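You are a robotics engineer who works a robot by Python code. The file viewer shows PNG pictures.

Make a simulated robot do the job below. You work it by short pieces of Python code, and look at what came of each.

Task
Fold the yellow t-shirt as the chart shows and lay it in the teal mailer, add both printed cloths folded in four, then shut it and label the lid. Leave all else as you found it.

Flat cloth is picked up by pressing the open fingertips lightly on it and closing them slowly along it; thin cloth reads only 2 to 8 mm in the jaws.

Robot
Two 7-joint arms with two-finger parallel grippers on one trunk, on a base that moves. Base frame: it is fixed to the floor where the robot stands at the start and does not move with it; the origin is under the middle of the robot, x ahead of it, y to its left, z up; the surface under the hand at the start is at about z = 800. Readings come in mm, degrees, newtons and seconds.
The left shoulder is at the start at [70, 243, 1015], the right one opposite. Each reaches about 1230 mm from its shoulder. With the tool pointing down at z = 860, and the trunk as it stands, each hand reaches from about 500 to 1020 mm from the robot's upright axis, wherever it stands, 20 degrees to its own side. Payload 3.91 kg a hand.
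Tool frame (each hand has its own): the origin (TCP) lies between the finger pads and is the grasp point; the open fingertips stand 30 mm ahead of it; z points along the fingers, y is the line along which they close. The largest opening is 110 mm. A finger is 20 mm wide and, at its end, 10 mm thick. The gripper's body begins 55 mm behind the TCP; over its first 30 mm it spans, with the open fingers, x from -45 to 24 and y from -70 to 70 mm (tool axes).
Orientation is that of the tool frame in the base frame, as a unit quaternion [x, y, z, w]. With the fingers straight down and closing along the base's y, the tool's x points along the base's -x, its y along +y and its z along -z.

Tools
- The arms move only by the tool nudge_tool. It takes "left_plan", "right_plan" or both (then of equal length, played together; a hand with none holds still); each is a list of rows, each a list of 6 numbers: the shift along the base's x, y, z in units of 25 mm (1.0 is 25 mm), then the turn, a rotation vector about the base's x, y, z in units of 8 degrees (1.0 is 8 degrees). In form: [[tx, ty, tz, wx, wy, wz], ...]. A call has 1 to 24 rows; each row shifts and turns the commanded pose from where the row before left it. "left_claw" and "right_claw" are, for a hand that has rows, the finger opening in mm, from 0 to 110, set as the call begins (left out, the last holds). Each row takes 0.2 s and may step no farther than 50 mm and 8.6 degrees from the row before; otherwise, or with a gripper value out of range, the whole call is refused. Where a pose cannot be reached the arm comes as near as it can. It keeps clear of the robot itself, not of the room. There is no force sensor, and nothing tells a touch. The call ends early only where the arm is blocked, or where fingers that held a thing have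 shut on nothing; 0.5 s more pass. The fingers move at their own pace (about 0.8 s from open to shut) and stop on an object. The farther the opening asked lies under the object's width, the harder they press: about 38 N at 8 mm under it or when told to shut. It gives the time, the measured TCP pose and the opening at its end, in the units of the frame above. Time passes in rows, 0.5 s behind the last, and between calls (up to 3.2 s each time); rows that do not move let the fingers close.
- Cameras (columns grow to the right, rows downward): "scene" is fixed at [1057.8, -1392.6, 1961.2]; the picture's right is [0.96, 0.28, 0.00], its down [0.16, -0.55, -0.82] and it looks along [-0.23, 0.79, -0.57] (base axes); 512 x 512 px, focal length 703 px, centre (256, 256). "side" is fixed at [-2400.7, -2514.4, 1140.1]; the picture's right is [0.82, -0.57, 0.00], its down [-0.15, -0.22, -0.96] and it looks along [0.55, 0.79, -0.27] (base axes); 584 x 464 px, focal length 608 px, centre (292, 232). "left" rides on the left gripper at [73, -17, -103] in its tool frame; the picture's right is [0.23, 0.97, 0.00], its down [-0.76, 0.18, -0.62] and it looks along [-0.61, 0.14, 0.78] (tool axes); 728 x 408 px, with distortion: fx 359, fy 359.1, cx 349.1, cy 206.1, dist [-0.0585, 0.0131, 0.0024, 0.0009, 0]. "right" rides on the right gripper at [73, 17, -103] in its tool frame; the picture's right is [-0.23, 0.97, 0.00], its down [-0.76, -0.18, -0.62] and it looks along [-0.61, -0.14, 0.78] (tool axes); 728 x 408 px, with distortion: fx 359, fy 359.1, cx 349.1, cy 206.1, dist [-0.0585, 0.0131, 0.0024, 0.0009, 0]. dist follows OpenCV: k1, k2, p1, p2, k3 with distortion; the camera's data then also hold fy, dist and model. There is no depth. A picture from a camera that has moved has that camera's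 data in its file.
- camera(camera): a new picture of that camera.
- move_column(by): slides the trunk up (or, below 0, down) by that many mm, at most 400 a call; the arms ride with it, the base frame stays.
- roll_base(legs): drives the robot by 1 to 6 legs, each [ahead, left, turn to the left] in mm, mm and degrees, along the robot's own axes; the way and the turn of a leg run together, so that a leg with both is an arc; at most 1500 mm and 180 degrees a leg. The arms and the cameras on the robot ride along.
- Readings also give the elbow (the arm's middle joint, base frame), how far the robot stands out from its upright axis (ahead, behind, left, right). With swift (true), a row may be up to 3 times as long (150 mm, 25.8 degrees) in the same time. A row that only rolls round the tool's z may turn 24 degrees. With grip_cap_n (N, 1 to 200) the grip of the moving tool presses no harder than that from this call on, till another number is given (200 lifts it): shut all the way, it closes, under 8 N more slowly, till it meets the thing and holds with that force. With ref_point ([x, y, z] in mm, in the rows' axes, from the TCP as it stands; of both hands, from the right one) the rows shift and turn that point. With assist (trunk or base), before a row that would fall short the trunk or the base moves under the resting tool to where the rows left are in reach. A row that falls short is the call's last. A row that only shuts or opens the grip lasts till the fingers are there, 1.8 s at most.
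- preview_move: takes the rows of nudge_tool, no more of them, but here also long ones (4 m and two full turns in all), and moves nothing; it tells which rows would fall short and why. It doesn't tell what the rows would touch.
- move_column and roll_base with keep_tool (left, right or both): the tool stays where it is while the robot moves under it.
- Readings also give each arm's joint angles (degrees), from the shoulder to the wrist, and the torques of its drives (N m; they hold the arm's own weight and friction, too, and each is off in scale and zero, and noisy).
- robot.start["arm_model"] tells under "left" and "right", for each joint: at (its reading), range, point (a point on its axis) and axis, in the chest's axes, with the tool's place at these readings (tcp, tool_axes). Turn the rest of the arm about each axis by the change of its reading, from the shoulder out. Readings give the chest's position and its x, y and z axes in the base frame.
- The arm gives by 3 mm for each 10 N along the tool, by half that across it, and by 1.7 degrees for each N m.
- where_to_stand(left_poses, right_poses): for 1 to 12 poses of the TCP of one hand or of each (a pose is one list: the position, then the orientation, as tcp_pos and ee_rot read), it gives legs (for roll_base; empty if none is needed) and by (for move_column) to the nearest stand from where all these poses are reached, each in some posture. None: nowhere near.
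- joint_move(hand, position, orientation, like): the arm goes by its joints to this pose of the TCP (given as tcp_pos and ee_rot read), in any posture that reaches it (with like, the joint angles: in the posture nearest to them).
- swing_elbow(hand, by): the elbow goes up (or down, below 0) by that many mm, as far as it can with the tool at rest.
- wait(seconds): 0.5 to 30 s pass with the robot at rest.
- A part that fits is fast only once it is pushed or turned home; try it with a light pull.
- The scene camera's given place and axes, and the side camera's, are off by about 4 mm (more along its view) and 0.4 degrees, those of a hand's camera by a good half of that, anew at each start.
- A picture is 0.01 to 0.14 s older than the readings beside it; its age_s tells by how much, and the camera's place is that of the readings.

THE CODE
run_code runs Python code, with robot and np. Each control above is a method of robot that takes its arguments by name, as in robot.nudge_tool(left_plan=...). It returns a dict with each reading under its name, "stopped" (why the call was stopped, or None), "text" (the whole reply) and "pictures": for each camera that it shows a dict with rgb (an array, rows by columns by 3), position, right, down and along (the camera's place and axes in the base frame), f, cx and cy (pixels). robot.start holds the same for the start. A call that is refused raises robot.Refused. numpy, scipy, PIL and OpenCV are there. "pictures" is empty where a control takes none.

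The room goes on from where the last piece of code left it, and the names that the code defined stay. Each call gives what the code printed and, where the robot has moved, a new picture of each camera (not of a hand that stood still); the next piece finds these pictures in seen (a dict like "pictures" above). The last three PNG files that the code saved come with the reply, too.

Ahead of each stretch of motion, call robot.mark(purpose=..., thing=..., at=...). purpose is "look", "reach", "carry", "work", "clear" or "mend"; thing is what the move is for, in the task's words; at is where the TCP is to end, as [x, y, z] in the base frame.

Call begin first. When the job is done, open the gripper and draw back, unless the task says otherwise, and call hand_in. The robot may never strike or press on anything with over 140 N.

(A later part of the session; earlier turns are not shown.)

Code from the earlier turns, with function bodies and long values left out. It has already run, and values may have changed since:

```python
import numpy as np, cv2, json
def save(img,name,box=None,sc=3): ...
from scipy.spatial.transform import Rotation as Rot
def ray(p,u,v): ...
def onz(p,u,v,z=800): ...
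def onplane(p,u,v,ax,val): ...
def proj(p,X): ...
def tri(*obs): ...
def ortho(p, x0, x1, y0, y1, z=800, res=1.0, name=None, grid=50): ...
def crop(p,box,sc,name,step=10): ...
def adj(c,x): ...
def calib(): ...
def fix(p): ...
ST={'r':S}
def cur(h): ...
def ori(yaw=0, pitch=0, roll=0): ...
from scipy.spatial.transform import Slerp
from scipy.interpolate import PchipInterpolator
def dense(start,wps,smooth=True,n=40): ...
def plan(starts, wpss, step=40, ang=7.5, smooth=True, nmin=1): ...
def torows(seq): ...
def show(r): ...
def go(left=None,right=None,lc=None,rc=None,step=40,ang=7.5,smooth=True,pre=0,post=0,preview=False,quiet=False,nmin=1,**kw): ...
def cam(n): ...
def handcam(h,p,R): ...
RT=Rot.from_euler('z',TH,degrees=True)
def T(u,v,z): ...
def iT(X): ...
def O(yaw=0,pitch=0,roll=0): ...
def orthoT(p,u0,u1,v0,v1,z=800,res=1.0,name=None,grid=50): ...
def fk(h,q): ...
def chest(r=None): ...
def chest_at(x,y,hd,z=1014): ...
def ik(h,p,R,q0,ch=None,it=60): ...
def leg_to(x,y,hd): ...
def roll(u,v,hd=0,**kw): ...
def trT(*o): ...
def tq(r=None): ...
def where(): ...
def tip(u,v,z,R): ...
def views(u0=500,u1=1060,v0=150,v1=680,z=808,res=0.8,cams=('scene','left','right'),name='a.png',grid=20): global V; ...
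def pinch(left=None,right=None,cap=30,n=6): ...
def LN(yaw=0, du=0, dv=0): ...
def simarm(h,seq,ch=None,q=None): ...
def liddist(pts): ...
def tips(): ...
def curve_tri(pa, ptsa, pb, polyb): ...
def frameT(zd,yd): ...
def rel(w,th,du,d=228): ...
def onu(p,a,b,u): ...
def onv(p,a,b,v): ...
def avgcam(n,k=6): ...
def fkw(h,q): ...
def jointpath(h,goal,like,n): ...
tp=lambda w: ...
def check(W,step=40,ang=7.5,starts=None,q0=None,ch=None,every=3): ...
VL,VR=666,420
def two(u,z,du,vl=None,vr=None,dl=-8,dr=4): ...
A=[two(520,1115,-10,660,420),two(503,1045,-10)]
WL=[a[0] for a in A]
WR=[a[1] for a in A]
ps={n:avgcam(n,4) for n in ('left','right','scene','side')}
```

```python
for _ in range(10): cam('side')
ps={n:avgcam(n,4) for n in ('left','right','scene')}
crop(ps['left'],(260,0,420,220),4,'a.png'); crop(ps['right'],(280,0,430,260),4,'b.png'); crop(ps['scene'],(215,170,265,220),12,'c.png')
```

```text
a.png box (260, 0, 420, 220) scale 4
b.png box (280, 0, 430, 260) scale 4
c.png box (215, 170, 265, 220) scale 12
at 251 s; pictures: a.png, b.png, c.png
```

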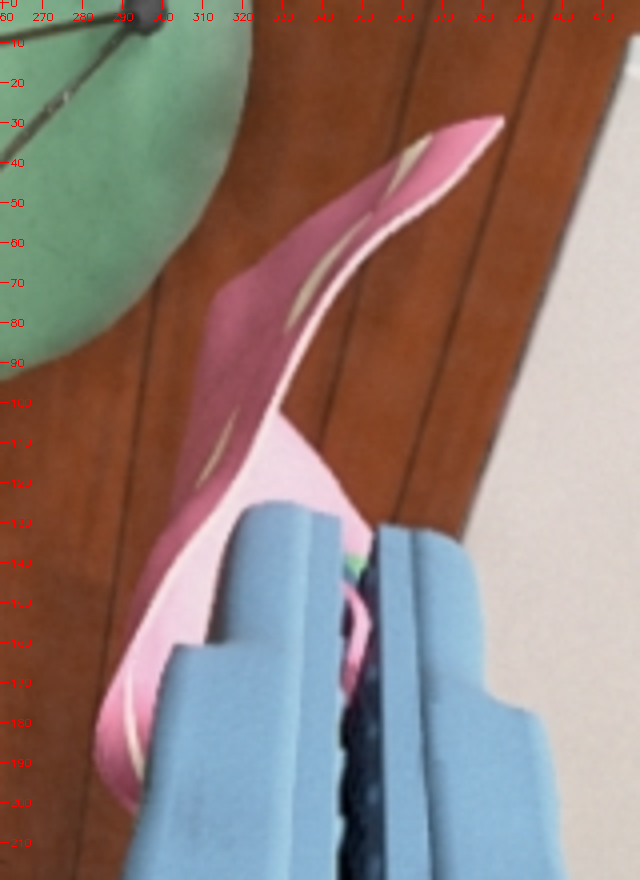

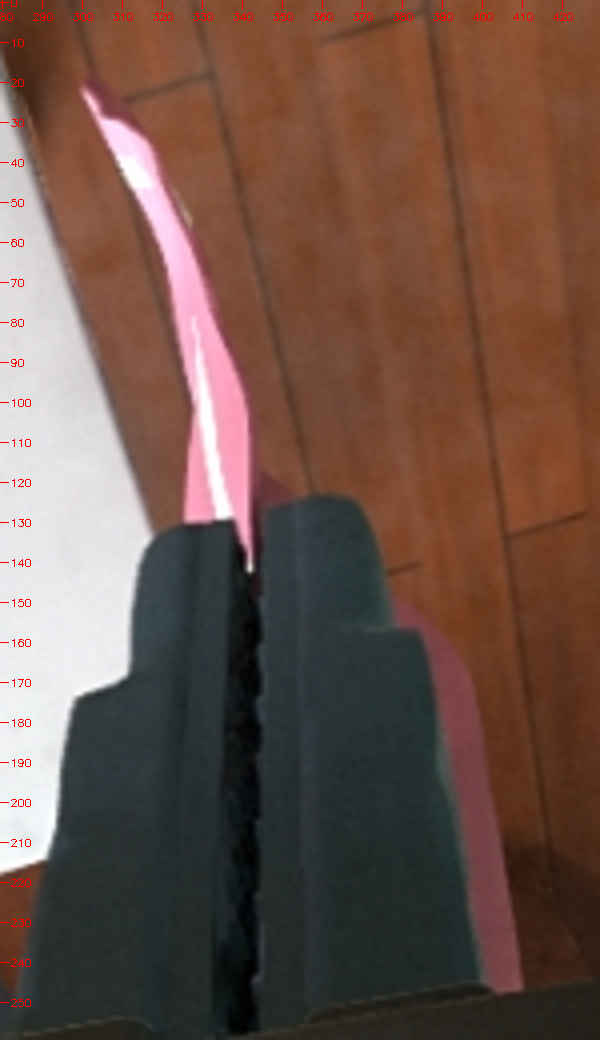

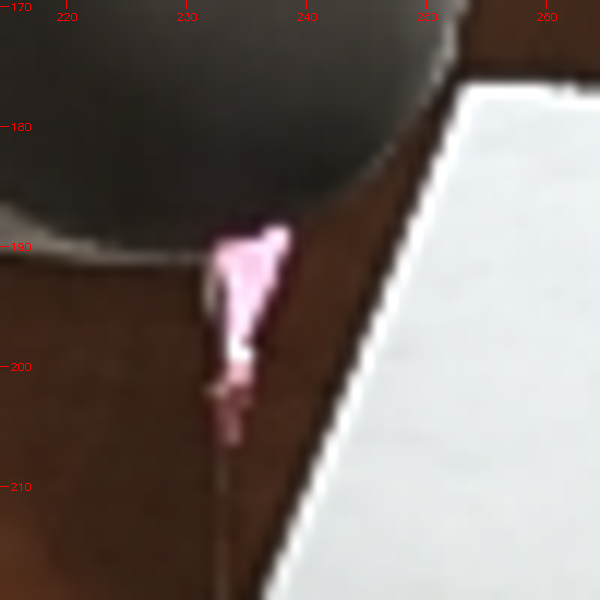

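```python
print('A',trT((ps['right'],300.5,19),(ps['scene'],233.5,206.3)))
for z in (790,800,810,820): print('D',iT(onz(ps['left'],385,29,z)))
print('bottom wave',iT(onz(ps['left'],313,74,800)),iT(onz(ps['right'],397,170,800)))
for z in (1040,1030,1020,1000): print('bulge',z,iT(onz(ps['left'],283.5,187,z)))
P_,R_=cur('left');M=R_.as_matrix()
for px in ((347,146),(351,156),(346,173)):
    o,d=ray(ps['left'],*px);o=M.T@(o-P_);d=M.T@d;print(px,(o+d*(0-o[1])/d[1]).round(1),(o+d*(10-o[0])/d[0]).round(1))
```

```text
A (array([501.5, 417.4, 808.6]), [2.9, 2.9])
D [494.9 631.8 790. ]
D [495.2 635.1 800. ]
D [495.5 638.4 810. ]
D [495.8 641.7 820. ]
bottom wave [432.8 566.4 800. ] [439.  628.5 800. ]
bulge 1040 [ 475.5  626.5 1040. ]
bulge 1030 [ 473.1  616.4 1030. ]
bulge 1020 [ 470.7  606.2 1020. ]
bulge 1000 [ 465.8  585.9 1000. ]
(347, 146) [-6.6  0.  43.4] [10.  -3.6 12.9]
(351, 156) [ 1.2  0.  21.6] [10.  -2.1  6.4]
(346, 173) [-7.8  0.  22.6] [10.  -3.8 -5. ]
at 251 s; pictures: none, as the robot has not moved
```

```python
VL,VR=670,410
A=[two(512,985,-9,dl=-4)]
WL=[a[0] for a in A];WR=[a[1] for a in A]
robot.mark(purpose='work',thing='pink cloth',at=list(map(float,WR[-1][0])))
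go(left=WL,right=WR,step=16,post=1); tips()
for _ in range(6): cam('side')
ps={n:avgcam(n,4) for n in ('left','right','scene')}
crop(ps['left'],(260,0,420,220),4,'a.png'); crop(ps['right'],(280,0,430,260),4,'b.png'); crop(ps['scene'],(205,130,285,240),8,'c.png')
```

```text
5 rows
left [444.9, 722.6, 1014.2] [0.665, 0.742, -0.082, -0.026] w 1.8 J [107.0, 75.0, -107.1, 135.5, 101.9, -87.5, -30.4] elb [140.0, 1115.0, 1236.0]
right [472.1, 459.3, 1014.3] [0.738, -0.669, -0.079, 0.034] w 1.6 J [90.4, 26.0, -89.0, 125.9, 98.6, -85.0, 9.9] elb [594.0, -46.0, 1200.0]
t 252.0 stopped None base [-22.7, 338.6, 5.7] chest [-12.0, 342.8, 1194.9]
left tip [512.1 670.9 984.6] w 1.8 tq [29.21, -7.89, 21.74, -2.08, 0.01, -0.05, -0.11]
right tip [512.1 410.5 984.7] w 1.6 tq [44.04, 2.33, 17.05, 1.28, 0.09, -0.3, -0.05]
a.png box (260, 0, 420, 220) scale 4
b.png box (280, 0, 430, 260) scale 4
c.png box (205, 130, 285, 240) scale 8
at 252 s; pictures: scene, right, left, side, a.png, b.png, c.png
```

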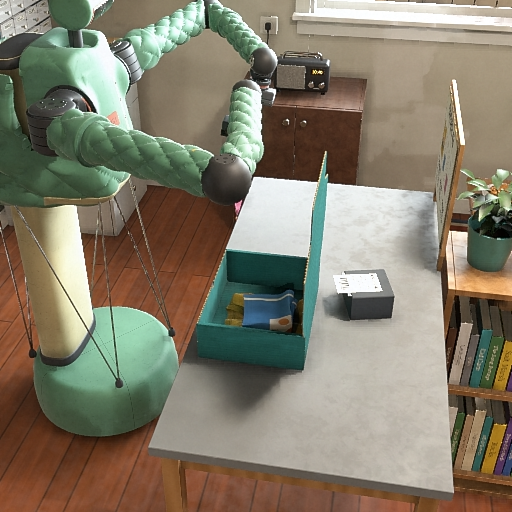

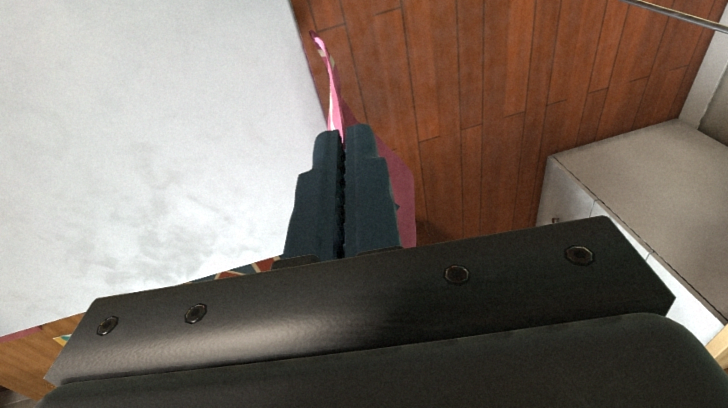

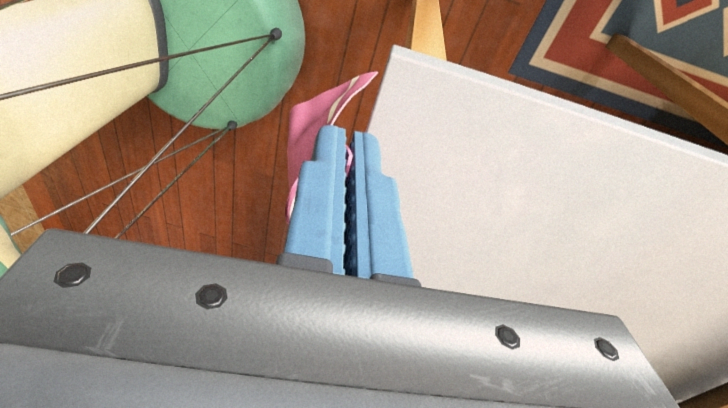

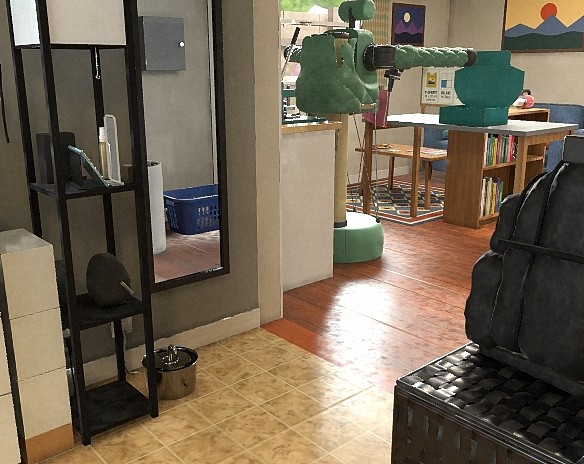

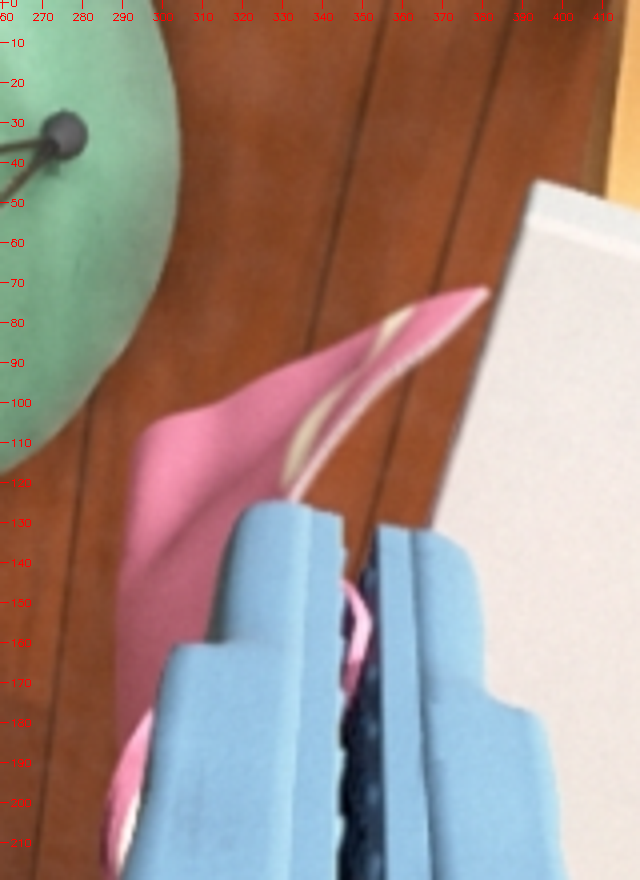

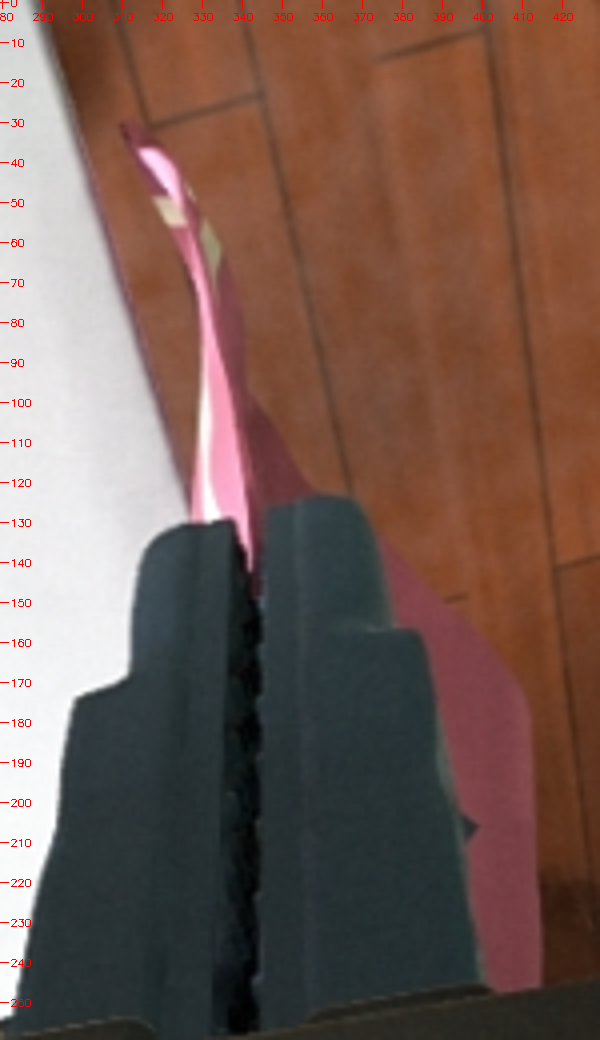

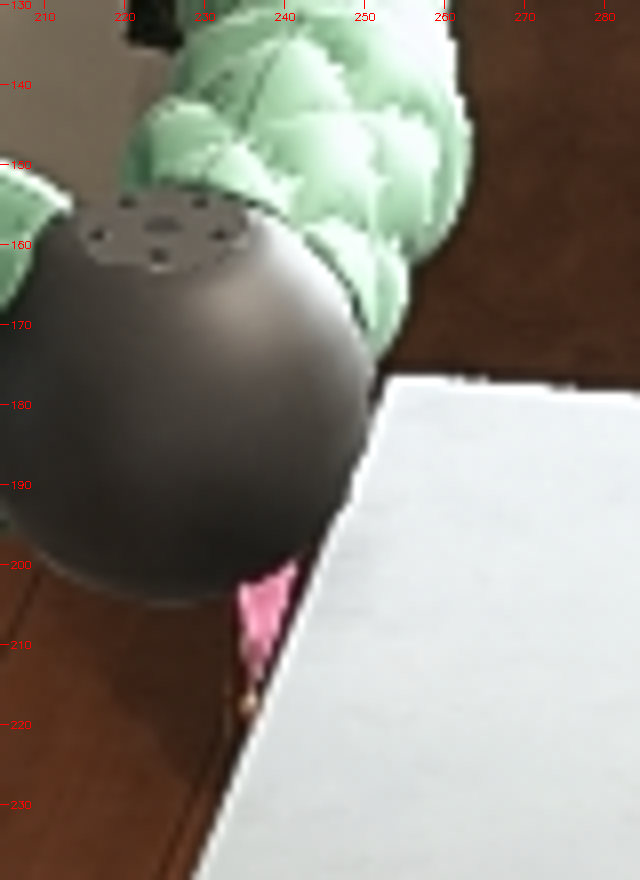

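```python
W=[tip(512,665,985,LN(-135,-5,-35)),tip(512,665,985,LN(-180,0,-70)),tip(600,665,942,LN(-180,0,-75)),tip(750,665,892,LN(-180,0,-75)),tip(700,665,890,LN(-240,0,-75)),tip(620,665,825,LN(-300,0,-75))]
seq,res=check({'left':W},every=3)
```

```text
left 42 maxerr 47.57 min lid 604
   0 [ 107.   74. -107.  134.  102.  -87.  -31.] elb [ 260. 1096. 1234.] wr [ 546.  686. 1201.]
   3 [ 105.   80. -106.  135.  104.  -78.  -53.] elb [ 211. 1112. 1217.] wr [ 530.  726. 1196.]
   6 [ 103.   84. -105.  134.  110.  -70.  -77.] elb [ 171. 1120. 1203.] wr [ 525.  766. 1180.]
   9 [ 101.   88. -106.  132.  119.  -62. -103.] elb [ 140. 1124. 1193.] wr [ 521.  802. 1157.]
   12 [  98.   92. -107.  132.  129.  -54. -130.] elb [ 106. 1127. 1185.] wr [ 508.  833. 1126.]
   15 [  97.   93. -111.  129.  145.  -51. -163.] elb [  94. 1127. 1181.] wr [ 507.  860. 1086.]
   18 [  98.   88. -118.  122.  160.  -52. -172.] elb [ 137. 1125. 1183.] wr [ 544.  875. 1033.]
   21 [  23.   65.  -31.  105.  140.  -65. -172.] elb [ 208. 1069.  983.] wr [671. 878. 974.]
   24 [  29.   55.  -30.   93.  132.  -72. -172.] elb [ 269. 1016.  923.] wr [750. 877. 949.]
   27 [  22.   17.   16.   95.   94. -111. -172.] elb [308. 747. 729.] wr [739. 877. 948.]
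   30 [  21.   12.   20.   98.   92. -115. -172.] elb [305. 713. 717.] wr [718. 878. 947.]
   33 [  19.   11.   22.  100.   93. -115. -172.] elb [291. 704. 708.] wr [697. 878. 944.]
   36 [  17.   10.   24.  102.   94. -115. -172.] elb [273. 691. 698.] wr [677. 879. 926.]
   39 [  15.    8.   26.  102.   95. -115. -172.] elb [252. 673. 687.] wr [658. 882. 893.]
   41 [  14.    6.   28.  100.   98. -115. -172.] elb [246. 656. 682.] wr [652. 885. 863.]
at 252 s; pictures: none, as the robot has not moved
```

```python
print(ST['r']['trunk travel left (down, up)'])
def tipfk(h,q):
    p,R,pts=fkw(h,q);return p+30*R.as_matrix()[:,2],R,pts
def solve4(h,q,X):
    q=q.copy()
    for _ in range(40):
        t,R,pts=tipfk(h,q);e=X-t
        if np.linalg.norm(e)<0.1:break
        J=np.stack([(tipfk(h,q+np.eye(7)[k]*0.1)[0]-t)/0.1 for k in range(4)],1)
        q[:4]+=J.T@np.linalg.solve(J@J.T+0.01*np.eye(3),e*min(1,30/np.linalg.norm(e)))
    return q
q0=np.array(ST['r']['left_joint angles'])
def wristpath(keys,n):
    # keys: (s, J5,J6,J7,u,v,z)
    K=np.array(keys,float);f=PchipInterpolator(K[:,0],K[:,1:]);q=q0.copy();out=[]
    p0,R0=cur('left');t0,Rf,_=tipfk('left',q0);dp=p0+30*R0.as_matrix()[:,2]-t0;dR=R0*Rf.inv()
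    for s in np.linspace(0,K[-1,0],n+1)[1:]:
        k=f(s);q[4:]=k[:3];X=T(*k[3:]);q=solve4('left',q,X-dp);t,R,pts=tipfk('left',q);R=dR*R
        out.append((q.copy(),X,R,pts))
    return out
# flipped target
Rt=LN(-235,0,-72);qt,e,_=ik('left',*tip(515,668,950,Rt),[100,88,-112,128,-30,50,-30],it=200);print(qt,e)
o=wristpath([(0,*q0[4:],512,671,985),(1,45,-22,-10,500,700,890),(1.5,10,12,-15,500,690,890),(2.2,*qt[4:],515,668,950)],22)
pr=cur('left')[1]
for q,X,R,pts in o:
    M=RT.inv().as_matrix()@R.as_matrix()
    print(q.round(0),iT(X).round(0),'z',M[:,2].round(2),'-x',(-M[:,0]).round(2),'dang',round(np.degrees((R*pr.inv()).magnitude()),1),'ws',round(np.linalg.norm(pts[5]-pts[1])));pr=R
```

```text
[-640.0, 300.0]
[  94.6   90.7 -116.7  124.6  -22.3   51.1  -63.7] 0.006415474292952354
[ 107.   79. -108.  138.   97.  -81.  -27.] [510. 677. 970.] z [-0.1 -0.1 -1. ] -x [ 0.1 -1.   0.1] dang 9.1 ws 445
[ 106.   84. -110.  140.   92.  -75.  -23.] [508. 682. 955.] z [ 0.1 -0.2 -1. ] -x [ 0.2 -1.   0.2] dang 8.5 ws 427
[ 105.   88. -111.  142.   87.  -68.  -20.] [506. 686. 941.] z [ 0.1 -0.3 -0.9] -x [ 0.3 -0.9  0.3] dang 7.8 ws 412
[ 103.   92. -113.  143.   81.  -62.  -17.] [505. 690. 929.] z [ 0.2 -0.3 -0.9] -x [ 0.3 -0.9  0.4] dang 7.1 ws 400
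[ 102.   95. -114.  144.   75.  -55.  -15.] [504. 693. 918.] z [ 0.3 -0.3 -0.9] -x [ 0.3 -0.8  0.4] dang 6.4 ws 390
[ 100.   98. -116.  145.   70.  -49.  -13.] [502. 696. 908.] z [ 0.4 -0.4 -0.8] -x [ 0.3 -0.8  0.5] dang 5.8 ws 383
[  98.  100. -117.  146.   64.  -42.  -12.] [501. 698. 901.] z [ 0.5 -0.4 -0.8] -x [ 0.3 -0.8  0.6] dang 5.4 ws 379
[  96.  102. -119.  146.   58.  -35.  -11.] [501. 699. 895.] z [ 0.6 -0.4 -0.7] -x [ 0.2 -0.8  0.6] dang 5.3 ws 377
[  95.  103. -121.  146.   51.  -29.  -10.] [500. 700. 891.] z [ 0.6 -0.4 -0.7] -x [ 0.2 -0.7  0.7] dang 5.4 ws 379
[  93.  104. -122.  145.   45.  -22.  -10.] [500. 700. 890.] z [ 0.7 -0.5 -0.6] -x [ 0.1 -0.7  0.7] dang 5.9 ws 383
[  92.  105. -123.  144.   38.  -15.  -10.] [500. 699. 890.] z [ 0.7 -0.5 -0.5] -x [-0.  -0.7  0.7] dang 6.8 ws 390
[  91.  105. -124.  143.   31.   -8.  -11.] [500. 698. 890.] z [ 0.7 -0.6 -0.4] -x [-0.2 -0.7  0.7] dang 8.1 ws 401
[  90.  105. -125.  141.   23.   -1.  -12.] [500. 695. 890.] z [ 0.7 -0.6 -0.4] -x [-0.3 -0.7  0.6] dang 9.0 ws 416
[  90.  104. -126.  139.   16.    6.  -13.] [500. 693. 890.] z [ 0.7 -0.7 -0.3] -x [-0.5 -0.7  0.5] dang 9.5 ws 433
[  90.  103. -126.  137.   10.   12.  -15.] [500. 690. 890.] z [ 0.6 -0.7 -0.3] -x [-0.6 -0.7  0.4] dang 9.4 ws 451
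[  90.  102. -126.  135.    4.   18.  -18.] [500. 687. 892.] z [ 0.6 -0.8 -0.2] -x [-0.7 -0.6  0.3] dang 10.1 ws 468
[  90.  101. -125.  133.   -1.   24.  -22.] [502. 685. 896.] z [ 0.5 -0.8 -0.2] -x [-0.8 -0.5  0.2] dang 12.0 ws 484
[  91.   99. -124.  131.   -6.   30.  -28.] [503. 682. 904.] z [ 0.4 -0.9 -0.2] -x [-0.9 -0.4 -0. ] dang 13.6 ws 499
[  93.   98. -123.  129.  -11.   35.  -36.] [506. 679. 913.] z [ 0.3 -0.9 -0.2] -x [-0.9 -0.2 -0.2] dang 14.9 ws 513
[  94.   96. -122.  128.  -15.   41.  -44.] [509. 675. 924.] z [ 0.2 -0.9 -0.2] -x [-0.9 -0.1 -0.4] dang 15.9 ws 524
[  96.   94. -121.  127.  -19.   46.  -54.] [512. 672. 937.] z [ 0.1 -1.  -0.3] -x [-0.8  0.1 -0.6] dang 16.5 ws 534
[  97.   92. -119.  126.  -22.   51.  -64.] [515. 668. 950.] z [ 0.  -0.9 -0.3] -x [-0.6  0.2 -0.8] dang 16.7 ws 542
at 252 s; pictures: none, as the robot has not moved
```

```python
def mkpath(Ps,j5a=45,j5b=10,j6a=-22,j6b=12,n=60):
    o=wristpath([(0,*q0[4:],512,671,985),(0.55,72,-52,-14,505,0.75*Ps[1]+0.25*671,0.75*Ps[2]+0.25*985),(1,j5a,j6a,-10,*Ps),(1.5,j5b,j6b,-15,Ps[0],Ps[1]-8,Ps[2]+10),(2.2,*qt[4:],508,670,960)],n)
    return o
def resample(o,N):
    Rs=[cur('left')[1]]+[x[2] for x in o];Xs=[cur('left')[0]+30*cur('left')[1].as_matrix()[:,2]]+[x[1] for x in o]
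    d=np.r_[0,np.cumsum([max(np.degrees((Rs[i+1]*Rs[i].inv()).magnitude())/8,np.linalg.norm(Xs[i+1]-Xs[i])/35) for i in range(len(o))])]
    t=np.linspace(0,d[-1],N+1);R=Slerp(d,Rot.concatenate(Rs))(np.clip(t,0,d[-1]));X=np.stack([np.interp(t,d,np.array(Xs)[:,k]) for k in range(3)],1)
    return [(X[i]-30*R[i].as_matrix()[:,2],R[i]) for i in range(N+1)],d[-1]
for (a,b) in ((45,10),(50,30),(30,10),(60,0),(20,0)):
    o=mkpath((500,740,850),a,b)
    sq,L=resample(o,20)
    test=sq+[tip(508,670,960,LN(-270,0,-72)),tip(508,670,960,LN(-310,0,-72)),tip(508,670,960,LN(-345,0,-72))]
    so=simarm('left',resample(o,40)[0])
    r=robot.preview_move(left_plan=torows(test))
    print((a,b),'rows needed',round(L,1),'maxJ4',round(max(x[0][3] for x in o)),'sim end',so[-1][0].round(0),'|',r['text'][:300])
```

```text
(45, 10) rows needed 26.7 maxJ4 143 sim end [  82.   92. -104.  126.  -21.   51.  -65.] | every row is in reach
(50, 30) rows needed 27.4 maxJ4 143 sim end [  87.   92. -109.  126.  -21.   51.  -65.] | every row is in reach
(30, 10) rows needed 26.5 maxJ4 144 sim end [  88.   92. -109.  126.  -21.   51.  -65.] | every row is in reach
(60, 0) rows needed 28.3 maxJ4 142 sim end [ 75.  92. -97. 126. -20.  51. -65.] | every row is in reach
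(20, 0) rows needed 26.4 maxJ4 145 sim end [  88.   92. -109.  126.  -21.   51.  -65.] | every row is in reach
at 253 s; pictures: scene, side
```

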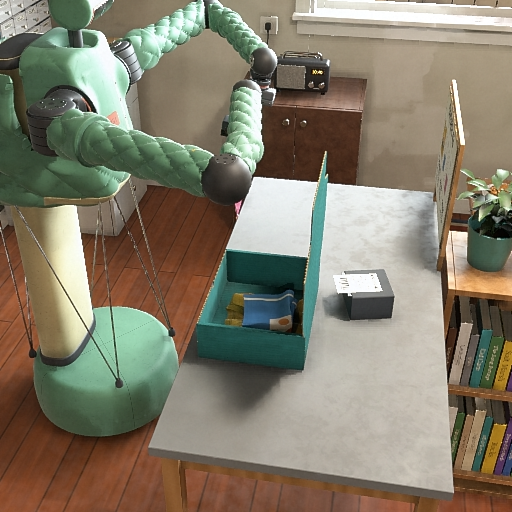

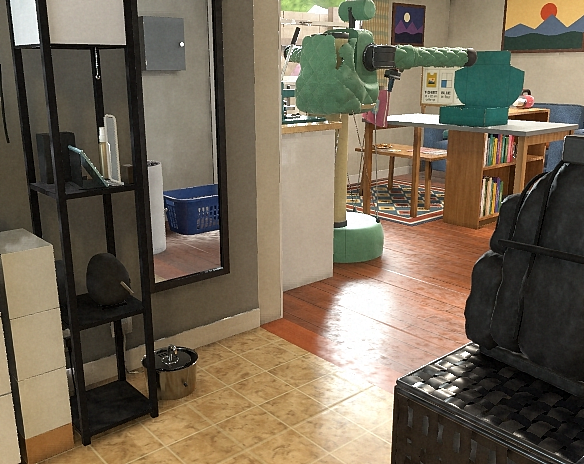

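```python
ctl=[cur('left'),tip(512,665,985,LN(-135,-5,-35)),tip(512,665,985,LN(-180,0,-70)),tip(508,670,960,LN(-225,0,-72)),tip(508,670,960,LN(-270,0,-72)),tip(508,670,960,LN(-310,0,-72))]
print('control:',robot.preview_move(left_plan=torows(ctl))['text'][:260])
o=mkpath((495,740,850),42,10)
sq,L=resample(o,28)
Rr=cur('right')[1];sr=[cur('right')]
for i,(p,R) in enumerate(sq[1:],1):
    X=iT(p+30*R.as_matrix()[:,2]);sep=260-22*min(1,i/3)+14*max(0,(i-23)/5)
    sr.append(tip(X[0],X[1]-sep,X[2],Rr))
so=simarm('right',sr);print('right lid',min(liddist(x[2]) for x in so),'min elbow z',min(x[2][3][2] for x in so),'err',max(x[1] for x in so))
rl,rr=torows(sq),torows(sr)
print(np.abs(np.linalg.norm(np.array(rl)[:,:3],axis=1)).max()*25,np.linalg.norm(np.array(rl)[:,3:],axis=1).max()*8)
pv=robot.preview_move(left_plan=rl[:24],right_plan=rr[:24]);print(pv['text'][:200])
if 'every row' in pv['text']:
    robot.mark(purpose='mend',thing='pink cloth',at=list(map(float,sq[-1][0])))
    r=robot.nudge_tool(left_plan=rl[:22],right_plan=rr[:22]);ST['r']=r;show(r)
    if not r['stopped'] and r['left_joint angles'][5]>0:
        go(left=sq[23:],right=sr[23:],ang=8.3,post=1);tips()
    for _ in range(6): cam('side')
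    ps={n:avgcam(n,4) for n in ('left','right','scene')}
    crop(ps['left'],(200,0,520,240),3,'a.png'); crop(ps['right'],(280,0,430,260),4,'b.png'); crop(ps['scene'],(205,110,285,240),8,'c.png')
```

```text
control: left hand would fall short: row 3, 4, 5 (row 3: joint 6, 7 at its end (1 is at the shoulder); short by 5.0 mm and 8.0 degrees; another posture of the arm reaches the last pose; with assist the robot looks for a place from which the rows are in reach)
right lid 193.24697540405361 min elbow z 1117.336919287573 err 0.23225881339037308
22.433350587866798 7.602630269316858
every row is in reach
left [415.3, 774.9, 915.7] [0.78, 0.043, 0.223, 0.583] w 1.8 J [74.5, 97.8, -106.8, 128.0, -6.0, 37.4, -44.6] elb [-72.0, 1120.0, 1195.0]
right [456.5, 509.7, 939.4] [0.738, -0.67, -0.08, 0.035] w 1.6 J [85.5, 19.9, -93.5, 122.5, 91.3, -81.9, 12.5] elb [606.0, 10.0, 1152.0]
t 257.8 stopped None base [-22.7, 338.6, 5.7] chest [-13.4, 343.8, 1194.2]
7 rows
left [432.2, 745.7, 969.1] [0.731, -0.331, 0.313, 0.508] w 1.8 J [78.3, 93.0, -100.2, 126.9, -20.6, 50.1, -65.5] elb [-25.0, 1126.0, 1190.0]
right [466.5, 467.6, 989.7] [0.738, -0.67, -0.077, 0.034] w 1.6 J [88.8, 24.9, -90.8, 125.7, 95.9, -83.9, 10.8] elb [597.0, -37.0, 1186.0]
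t 259.7 stopped None base [-22.7, 338.6, 5.7] chest [-13.1, 343.7, 1197.0]
left tip [507.3 668.6 960.5] w 1.8 tq [16.8, 7.11, 21.66, 0.14, 0.15, 0.11, -0.28]
right tip [507.5 419.2 960.1] w 1.6 tq [43.36, 4.26, 16.53, 2.19, 0.07, -0.98, -0.05]
a.png box (200, 0, 520, 240) scale 3
b.png box (280, 0, 430, 260) scale 4
c.png box (205, 110, 285, 240) scale 8
at 260 s; pictures: scene, right, left, side, a.png, b.png, c.png
```

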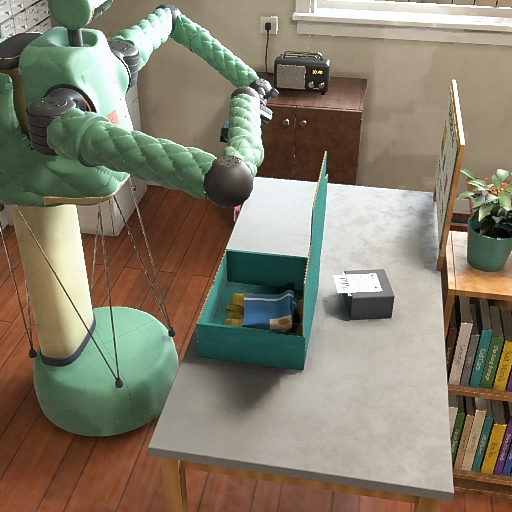

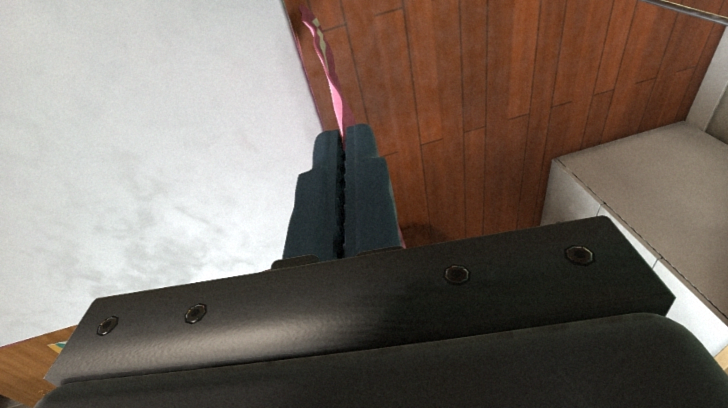

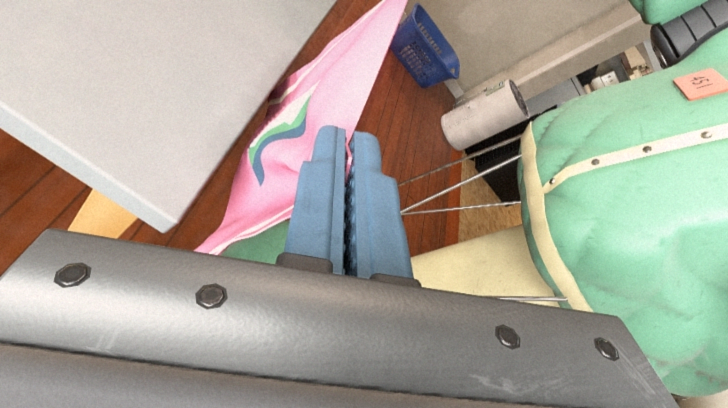

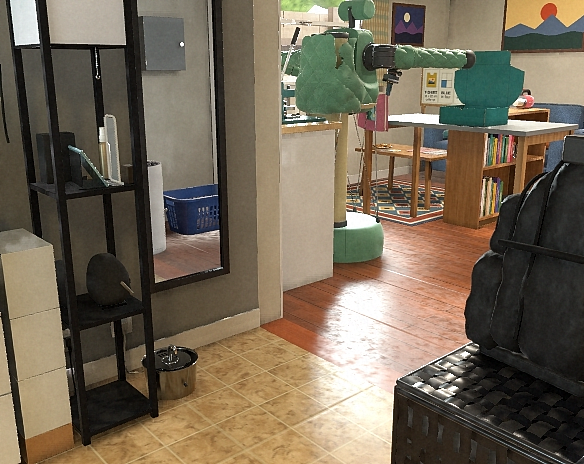

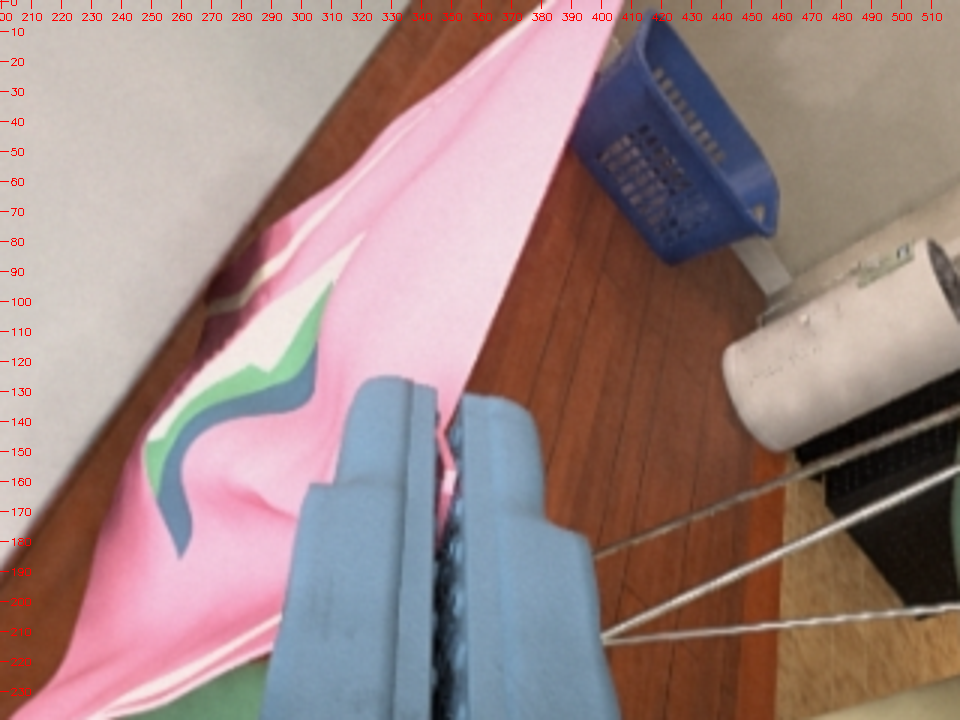

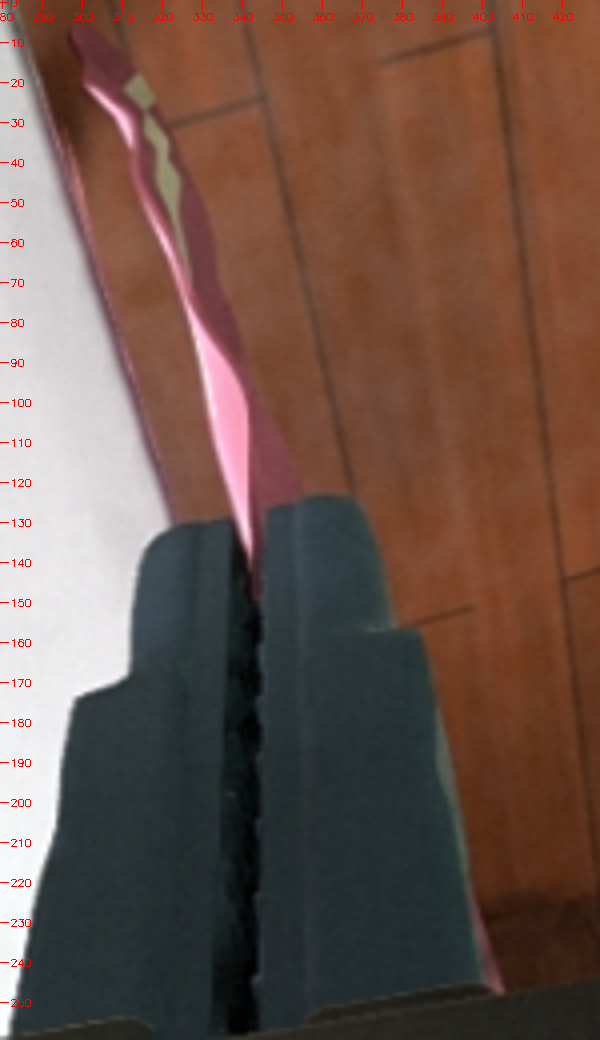

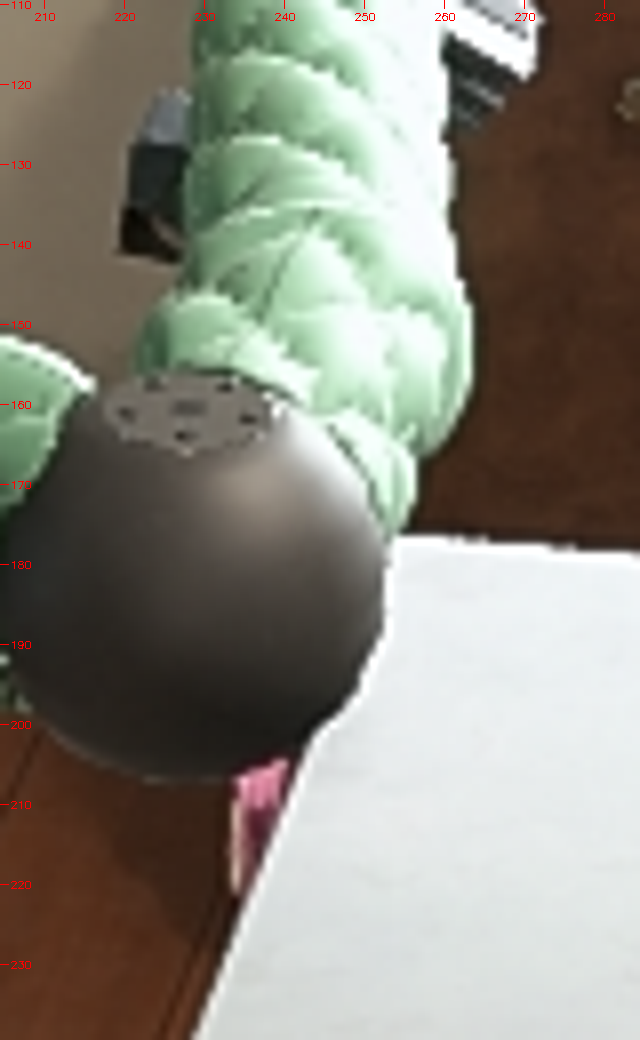

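```python
def two2(u,z,du,yaw,vl=662,vr=414,dvl=-74):
    return tip(u,vl,z,LN(yaw,0,dvl)),tip(u,vr,z,LN(90,du,4))
A=[two2(545,955,-8,-238,664,416),two2(605,936,-6,-240),two2(690,906,-3,-245),two2(745,890,0,-255)]
WL=[a[0] for a in A];WR=[a[1] for a in A]
seq,res=check({'left':WL,'right':WR},step=22,every=30)
robot.mark(purpose='work',thing='pink cloth',at=list(map(float,WR[-1][0])))
go(left=WL,right=WR,step=22,post=1); tips()
views(500,860,360,720,803,0.8)
```

```text
left 13 maxerr 0.08 min lid 729
   0 [  78.   92. -100.  126.  -20.   50.  -65.] elb [  99. 1128. 1185.] wr [ 502.  879. 1024.]
   12 [ 75.  67. -97.  94. -15.  58. -89.] elb [ 319. 1069. 1126.] wr [745. 874. 951.]
right 13 maxerr 0.14 min lid 134
   0 [ 88.  25. -91. 125.  96. -84.  10.] elb [ 588.  -94. 1186.] wr [ 541.  404. 1177.]
   12 [ 86.  23. -94.  99.  86. -81. -14.] elb [ 594.  -76. 1161.] wr [ 745.  399. 1110.]
13 rows
left [669.7, 763.8, 898.6] [0.656, -0.452, 0.391, 0.46] w 1.8 J [75.5, 68.2, -96.9, 96.0, -14.6, 57.3, -88.9] elb [199.0, 1096.0, 1132.0]
right [698.3, 485.2, 920.3] [0.742, -0.669, -0.027, -0.024] w 1.6 J [86.5, 23.5, -94.0, 101.1, 86.1, -81.0, -12.1] elb [599.0, -24.0, 1161.0]
t 263.1 stopped None base [-22.7, 338.6, 5.7] chest [-10.3, 343.5, 1194.5]
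left tip [744.6 662.  890.5] w 1.8 tq [39.15, 8.13, 24.91, -1.5, 0.44, 0.27, -0.36]
right tip [744.5 413.  890.4] w 1.6 tq [50.32, 4.09, 18.36, 1.64, -0.48, -0.76, -0.03]
at 263 s; pictures: scene, right, left, side, a.png
```

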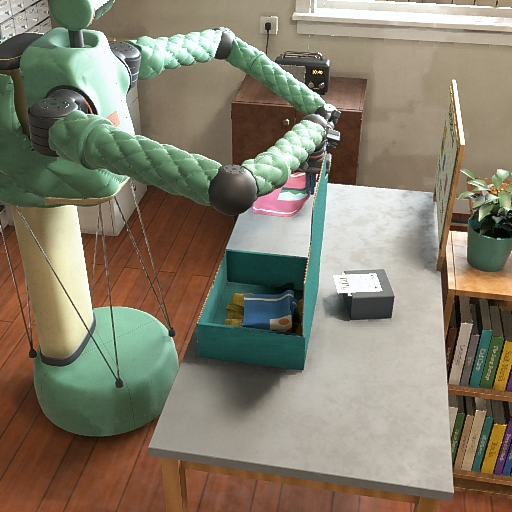

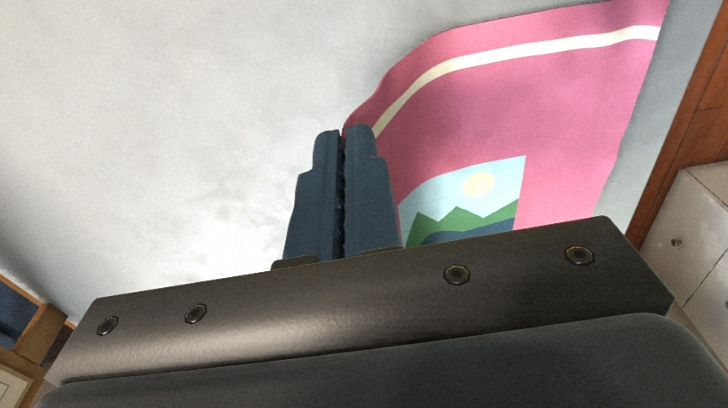

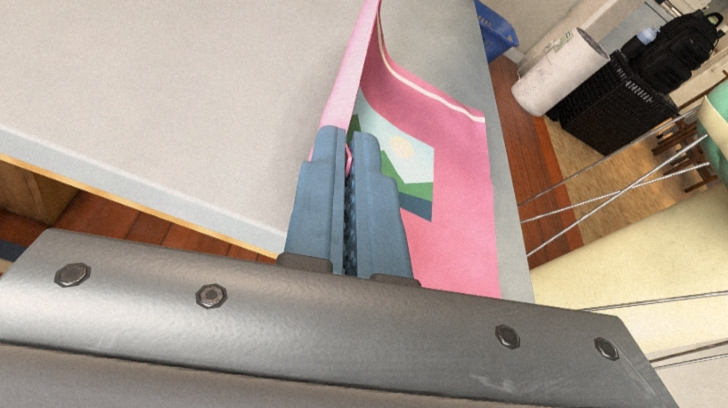

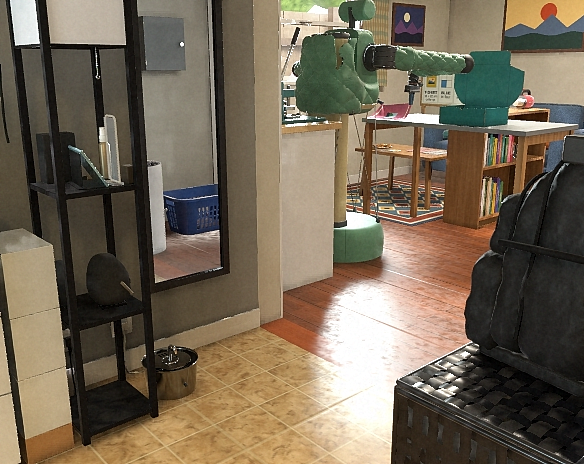

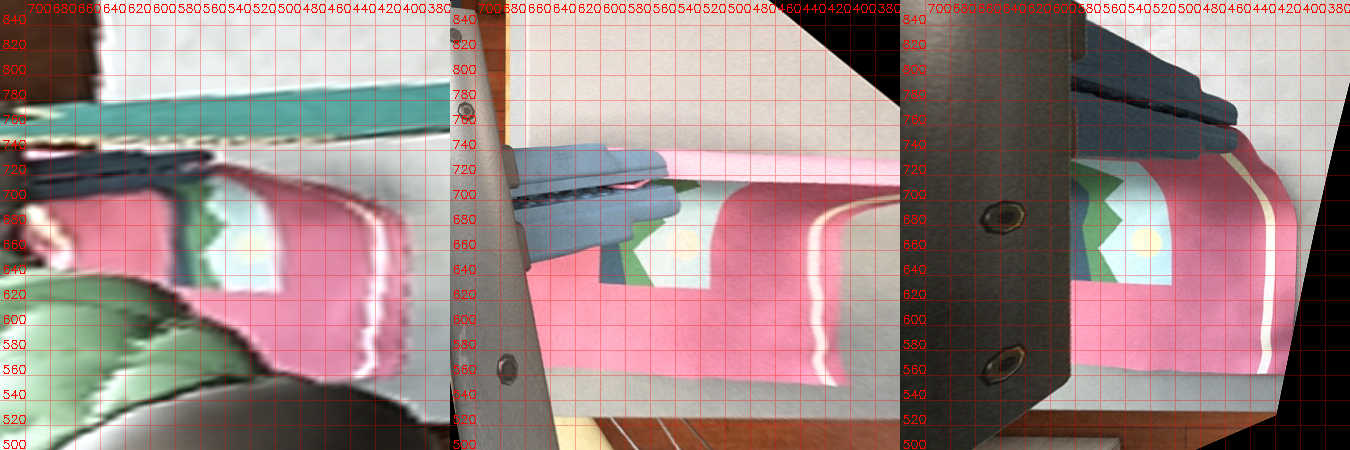

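```python
ps={n:avgcam(n,5) for n in ('left','right','scene','side')}
crop(ps['scene'],(240,150,340,225),10,'a.png'); crop(ps['side'],(355,85,430,135),14,'b.png')
for n,pts in (('right',[(526,156),(517,200),(667,2),(657,30),(657,40),(597,205)]),('left',[(434,149),(432,221),(485,113),(498,290),(400,205)])):
    for a in pts: print(n,a,iT(onz(ps[n],*a,802.5)).round(1))
crop(ps['left'],(330,0,550,310),3,'c.png')
```

```text
a.png box (240, 150, 340, 225) scale 10
b.png box (355, 85, 430, 135) scale 14
right (526, 156) [632.5 504.4 802.5]
right (517, 200) [635.6 547.9 802.5]
right (667, 2) [562.7 413.6 802.5]
right (657, 30) [563.5 428.7 802.5]
right (657, 40) [561.6 434.9 802.5]
right (597, 205) [567.6 570.2 802.5]
left (434, 149) [628.9 513.7 802.5]
left (432, 221) [633.  599.6 802.5]
left (485, 113) [549.  400.8 802.5]
left (498, 290) [568.7 638.6 802.5]
left (400, 205) [663.6 597.8 802.5]
c.png box (330, 0, 550, 310) scale 3
at 263 s; pictures: a.png, b.png, c.png
```

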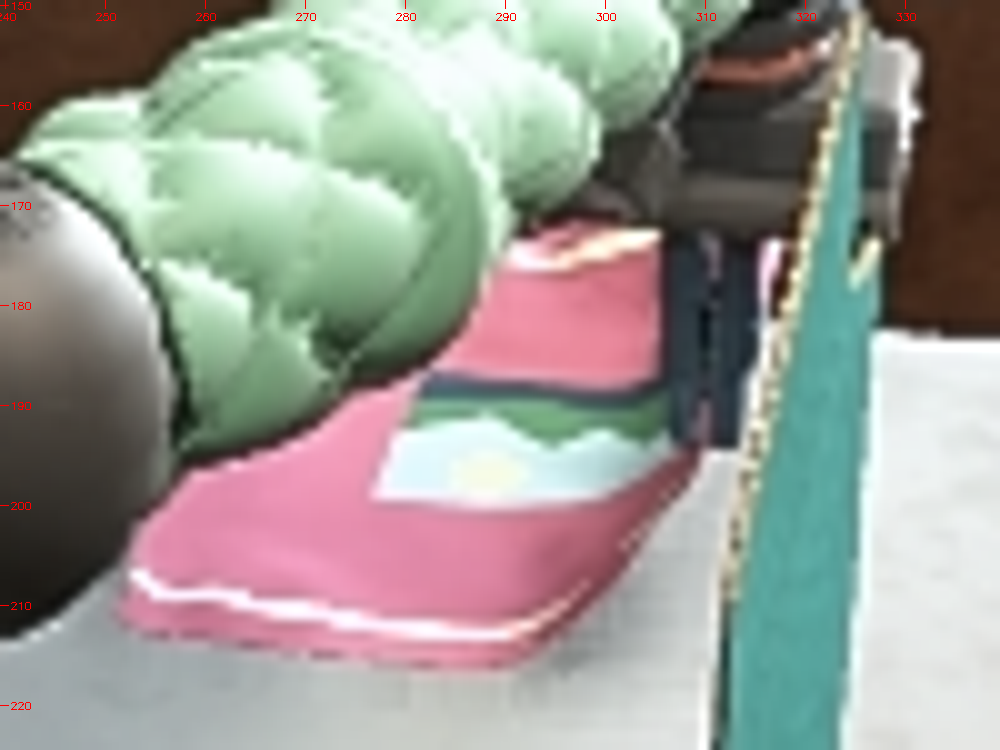

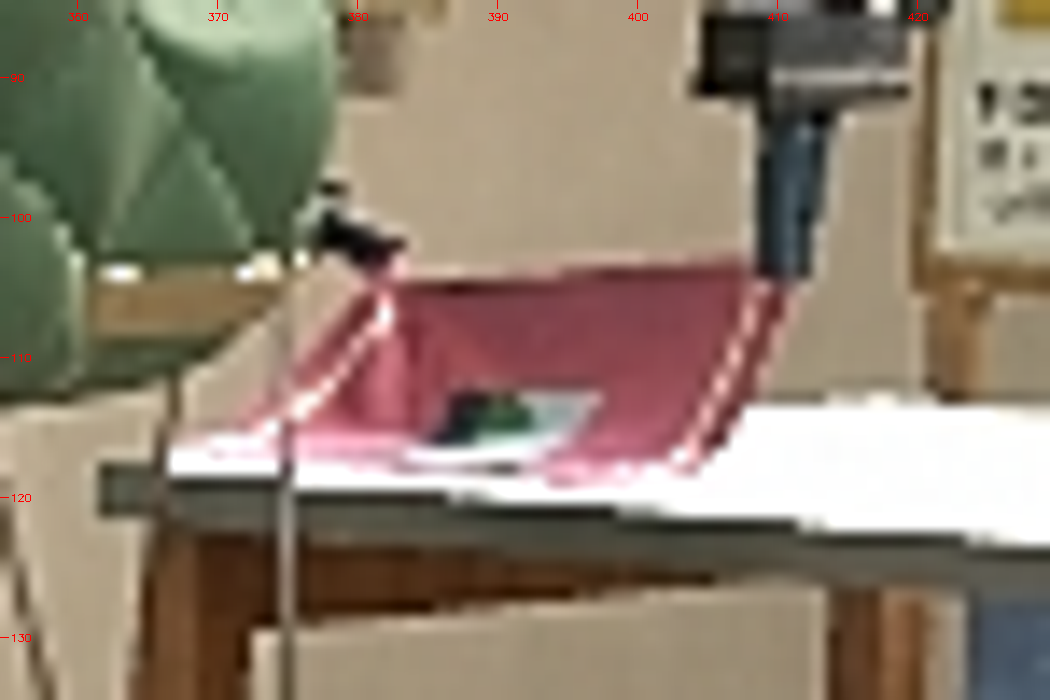

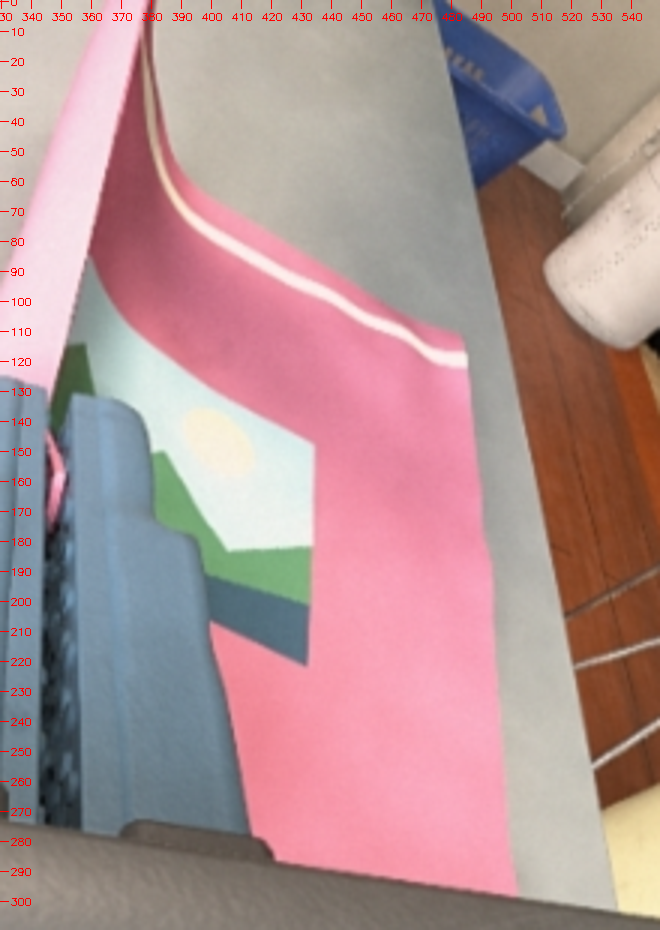

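```python
print([iT(onz(ps['scene'],*a,803)).round(0) for a in ((292,172.5),(291,176),(251.5,212),(290,216))])
def two3(u,z,du,yaw,vl,vr,ul=0,zl=0,dvl=-76):
    return tip(u+ul,vl,z+zl,LN(yaw,0,dvl)),tip(u,vr,z,LN(90,du,3))
A=[two3(730,882,6,-268,674,417,2),two3(688,884,16,-288,682,421,6),two3(634,862,30,-310,685,423,9),two3(573,817,40,-330,685,423,12,-1,-80)]
WL=[a[0] for a in A];WR=[a[1] for a in A]
seq,res=check({'left':WL,'right':WR},step=18,every=30)
pv=go(left=WL,right=WR,step=18,preview=True)
if 'every row' in pv['text']:
    robot.mark(purpose='work',thing='pink cloth',at=list(map(float,WR[-1][0])))
    go(left=WL,right=WR,step=18,post=1); tips()
    views(500,780,370,730,805,0.7)
```

```text
[array([651., 691., 803.]), array([651., 665., 803.]), array([560., 401., 803.]), array([684., 400., 803.])]
left 14 maxerr 0.26 min lid 729
   0 [ 75.  67. -97.  95. -14.  58. -89.] elb [ 319. 1070. 1126.] wr [745. 874. 950.]
   13 [  34.   77.  -65.  107.  -17.   57. -172.] elb [ 184. 1105. 1075.] wr [585. 902. 854.]
right 14 maxerr 0.11 min lid 133
   0 [ 86.  23. -94. 100.  86. -81. -13.] elb [ 596.  -78. 1158.] wr [ 744.  397. 1110.]
   13 [  83.   19. -112.  130.   32.  -92.   28.] elb [ 604.  -39. 1119.] wr [432. 411. 985.]
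13 rows; every row is in reach
14 rows
left [509.2, 769.4, 820.9] [-0.236, 0.726, -0.632, -0.135] w 1.8 J [30.7, 77.4, -60.9, 107.5, -17.1, 57.3, -172.8] elb [62.0, 1114.0, 1075.0]
right [508.1, 477.5, 840.0] [0.706, -0.621, 0.208, -0.271] w 1.6 J [83.5, 18.3, -111.9, 130.3, 31.9, -92.1, 28.4] elb [604.0, 21.0, 1121.9]
t 266.8 stopped None base [-22.7, 338.6, 5.7] chest [-12.5, 344.1, 1193.7]
left tip [585.6 683.4 815.9] w 1.8 tq [25.98, 27.87, 23.42, -0.3, 0.7, 0.05, -0.24]
right tip [573.7 424.5 817. ] w 1.6 tq [41.44, 5.85, 12.92, 6.23, -0.01, -1.64, -0.01]
at 267 s; pictures: scene, right, left, side, a.png
```

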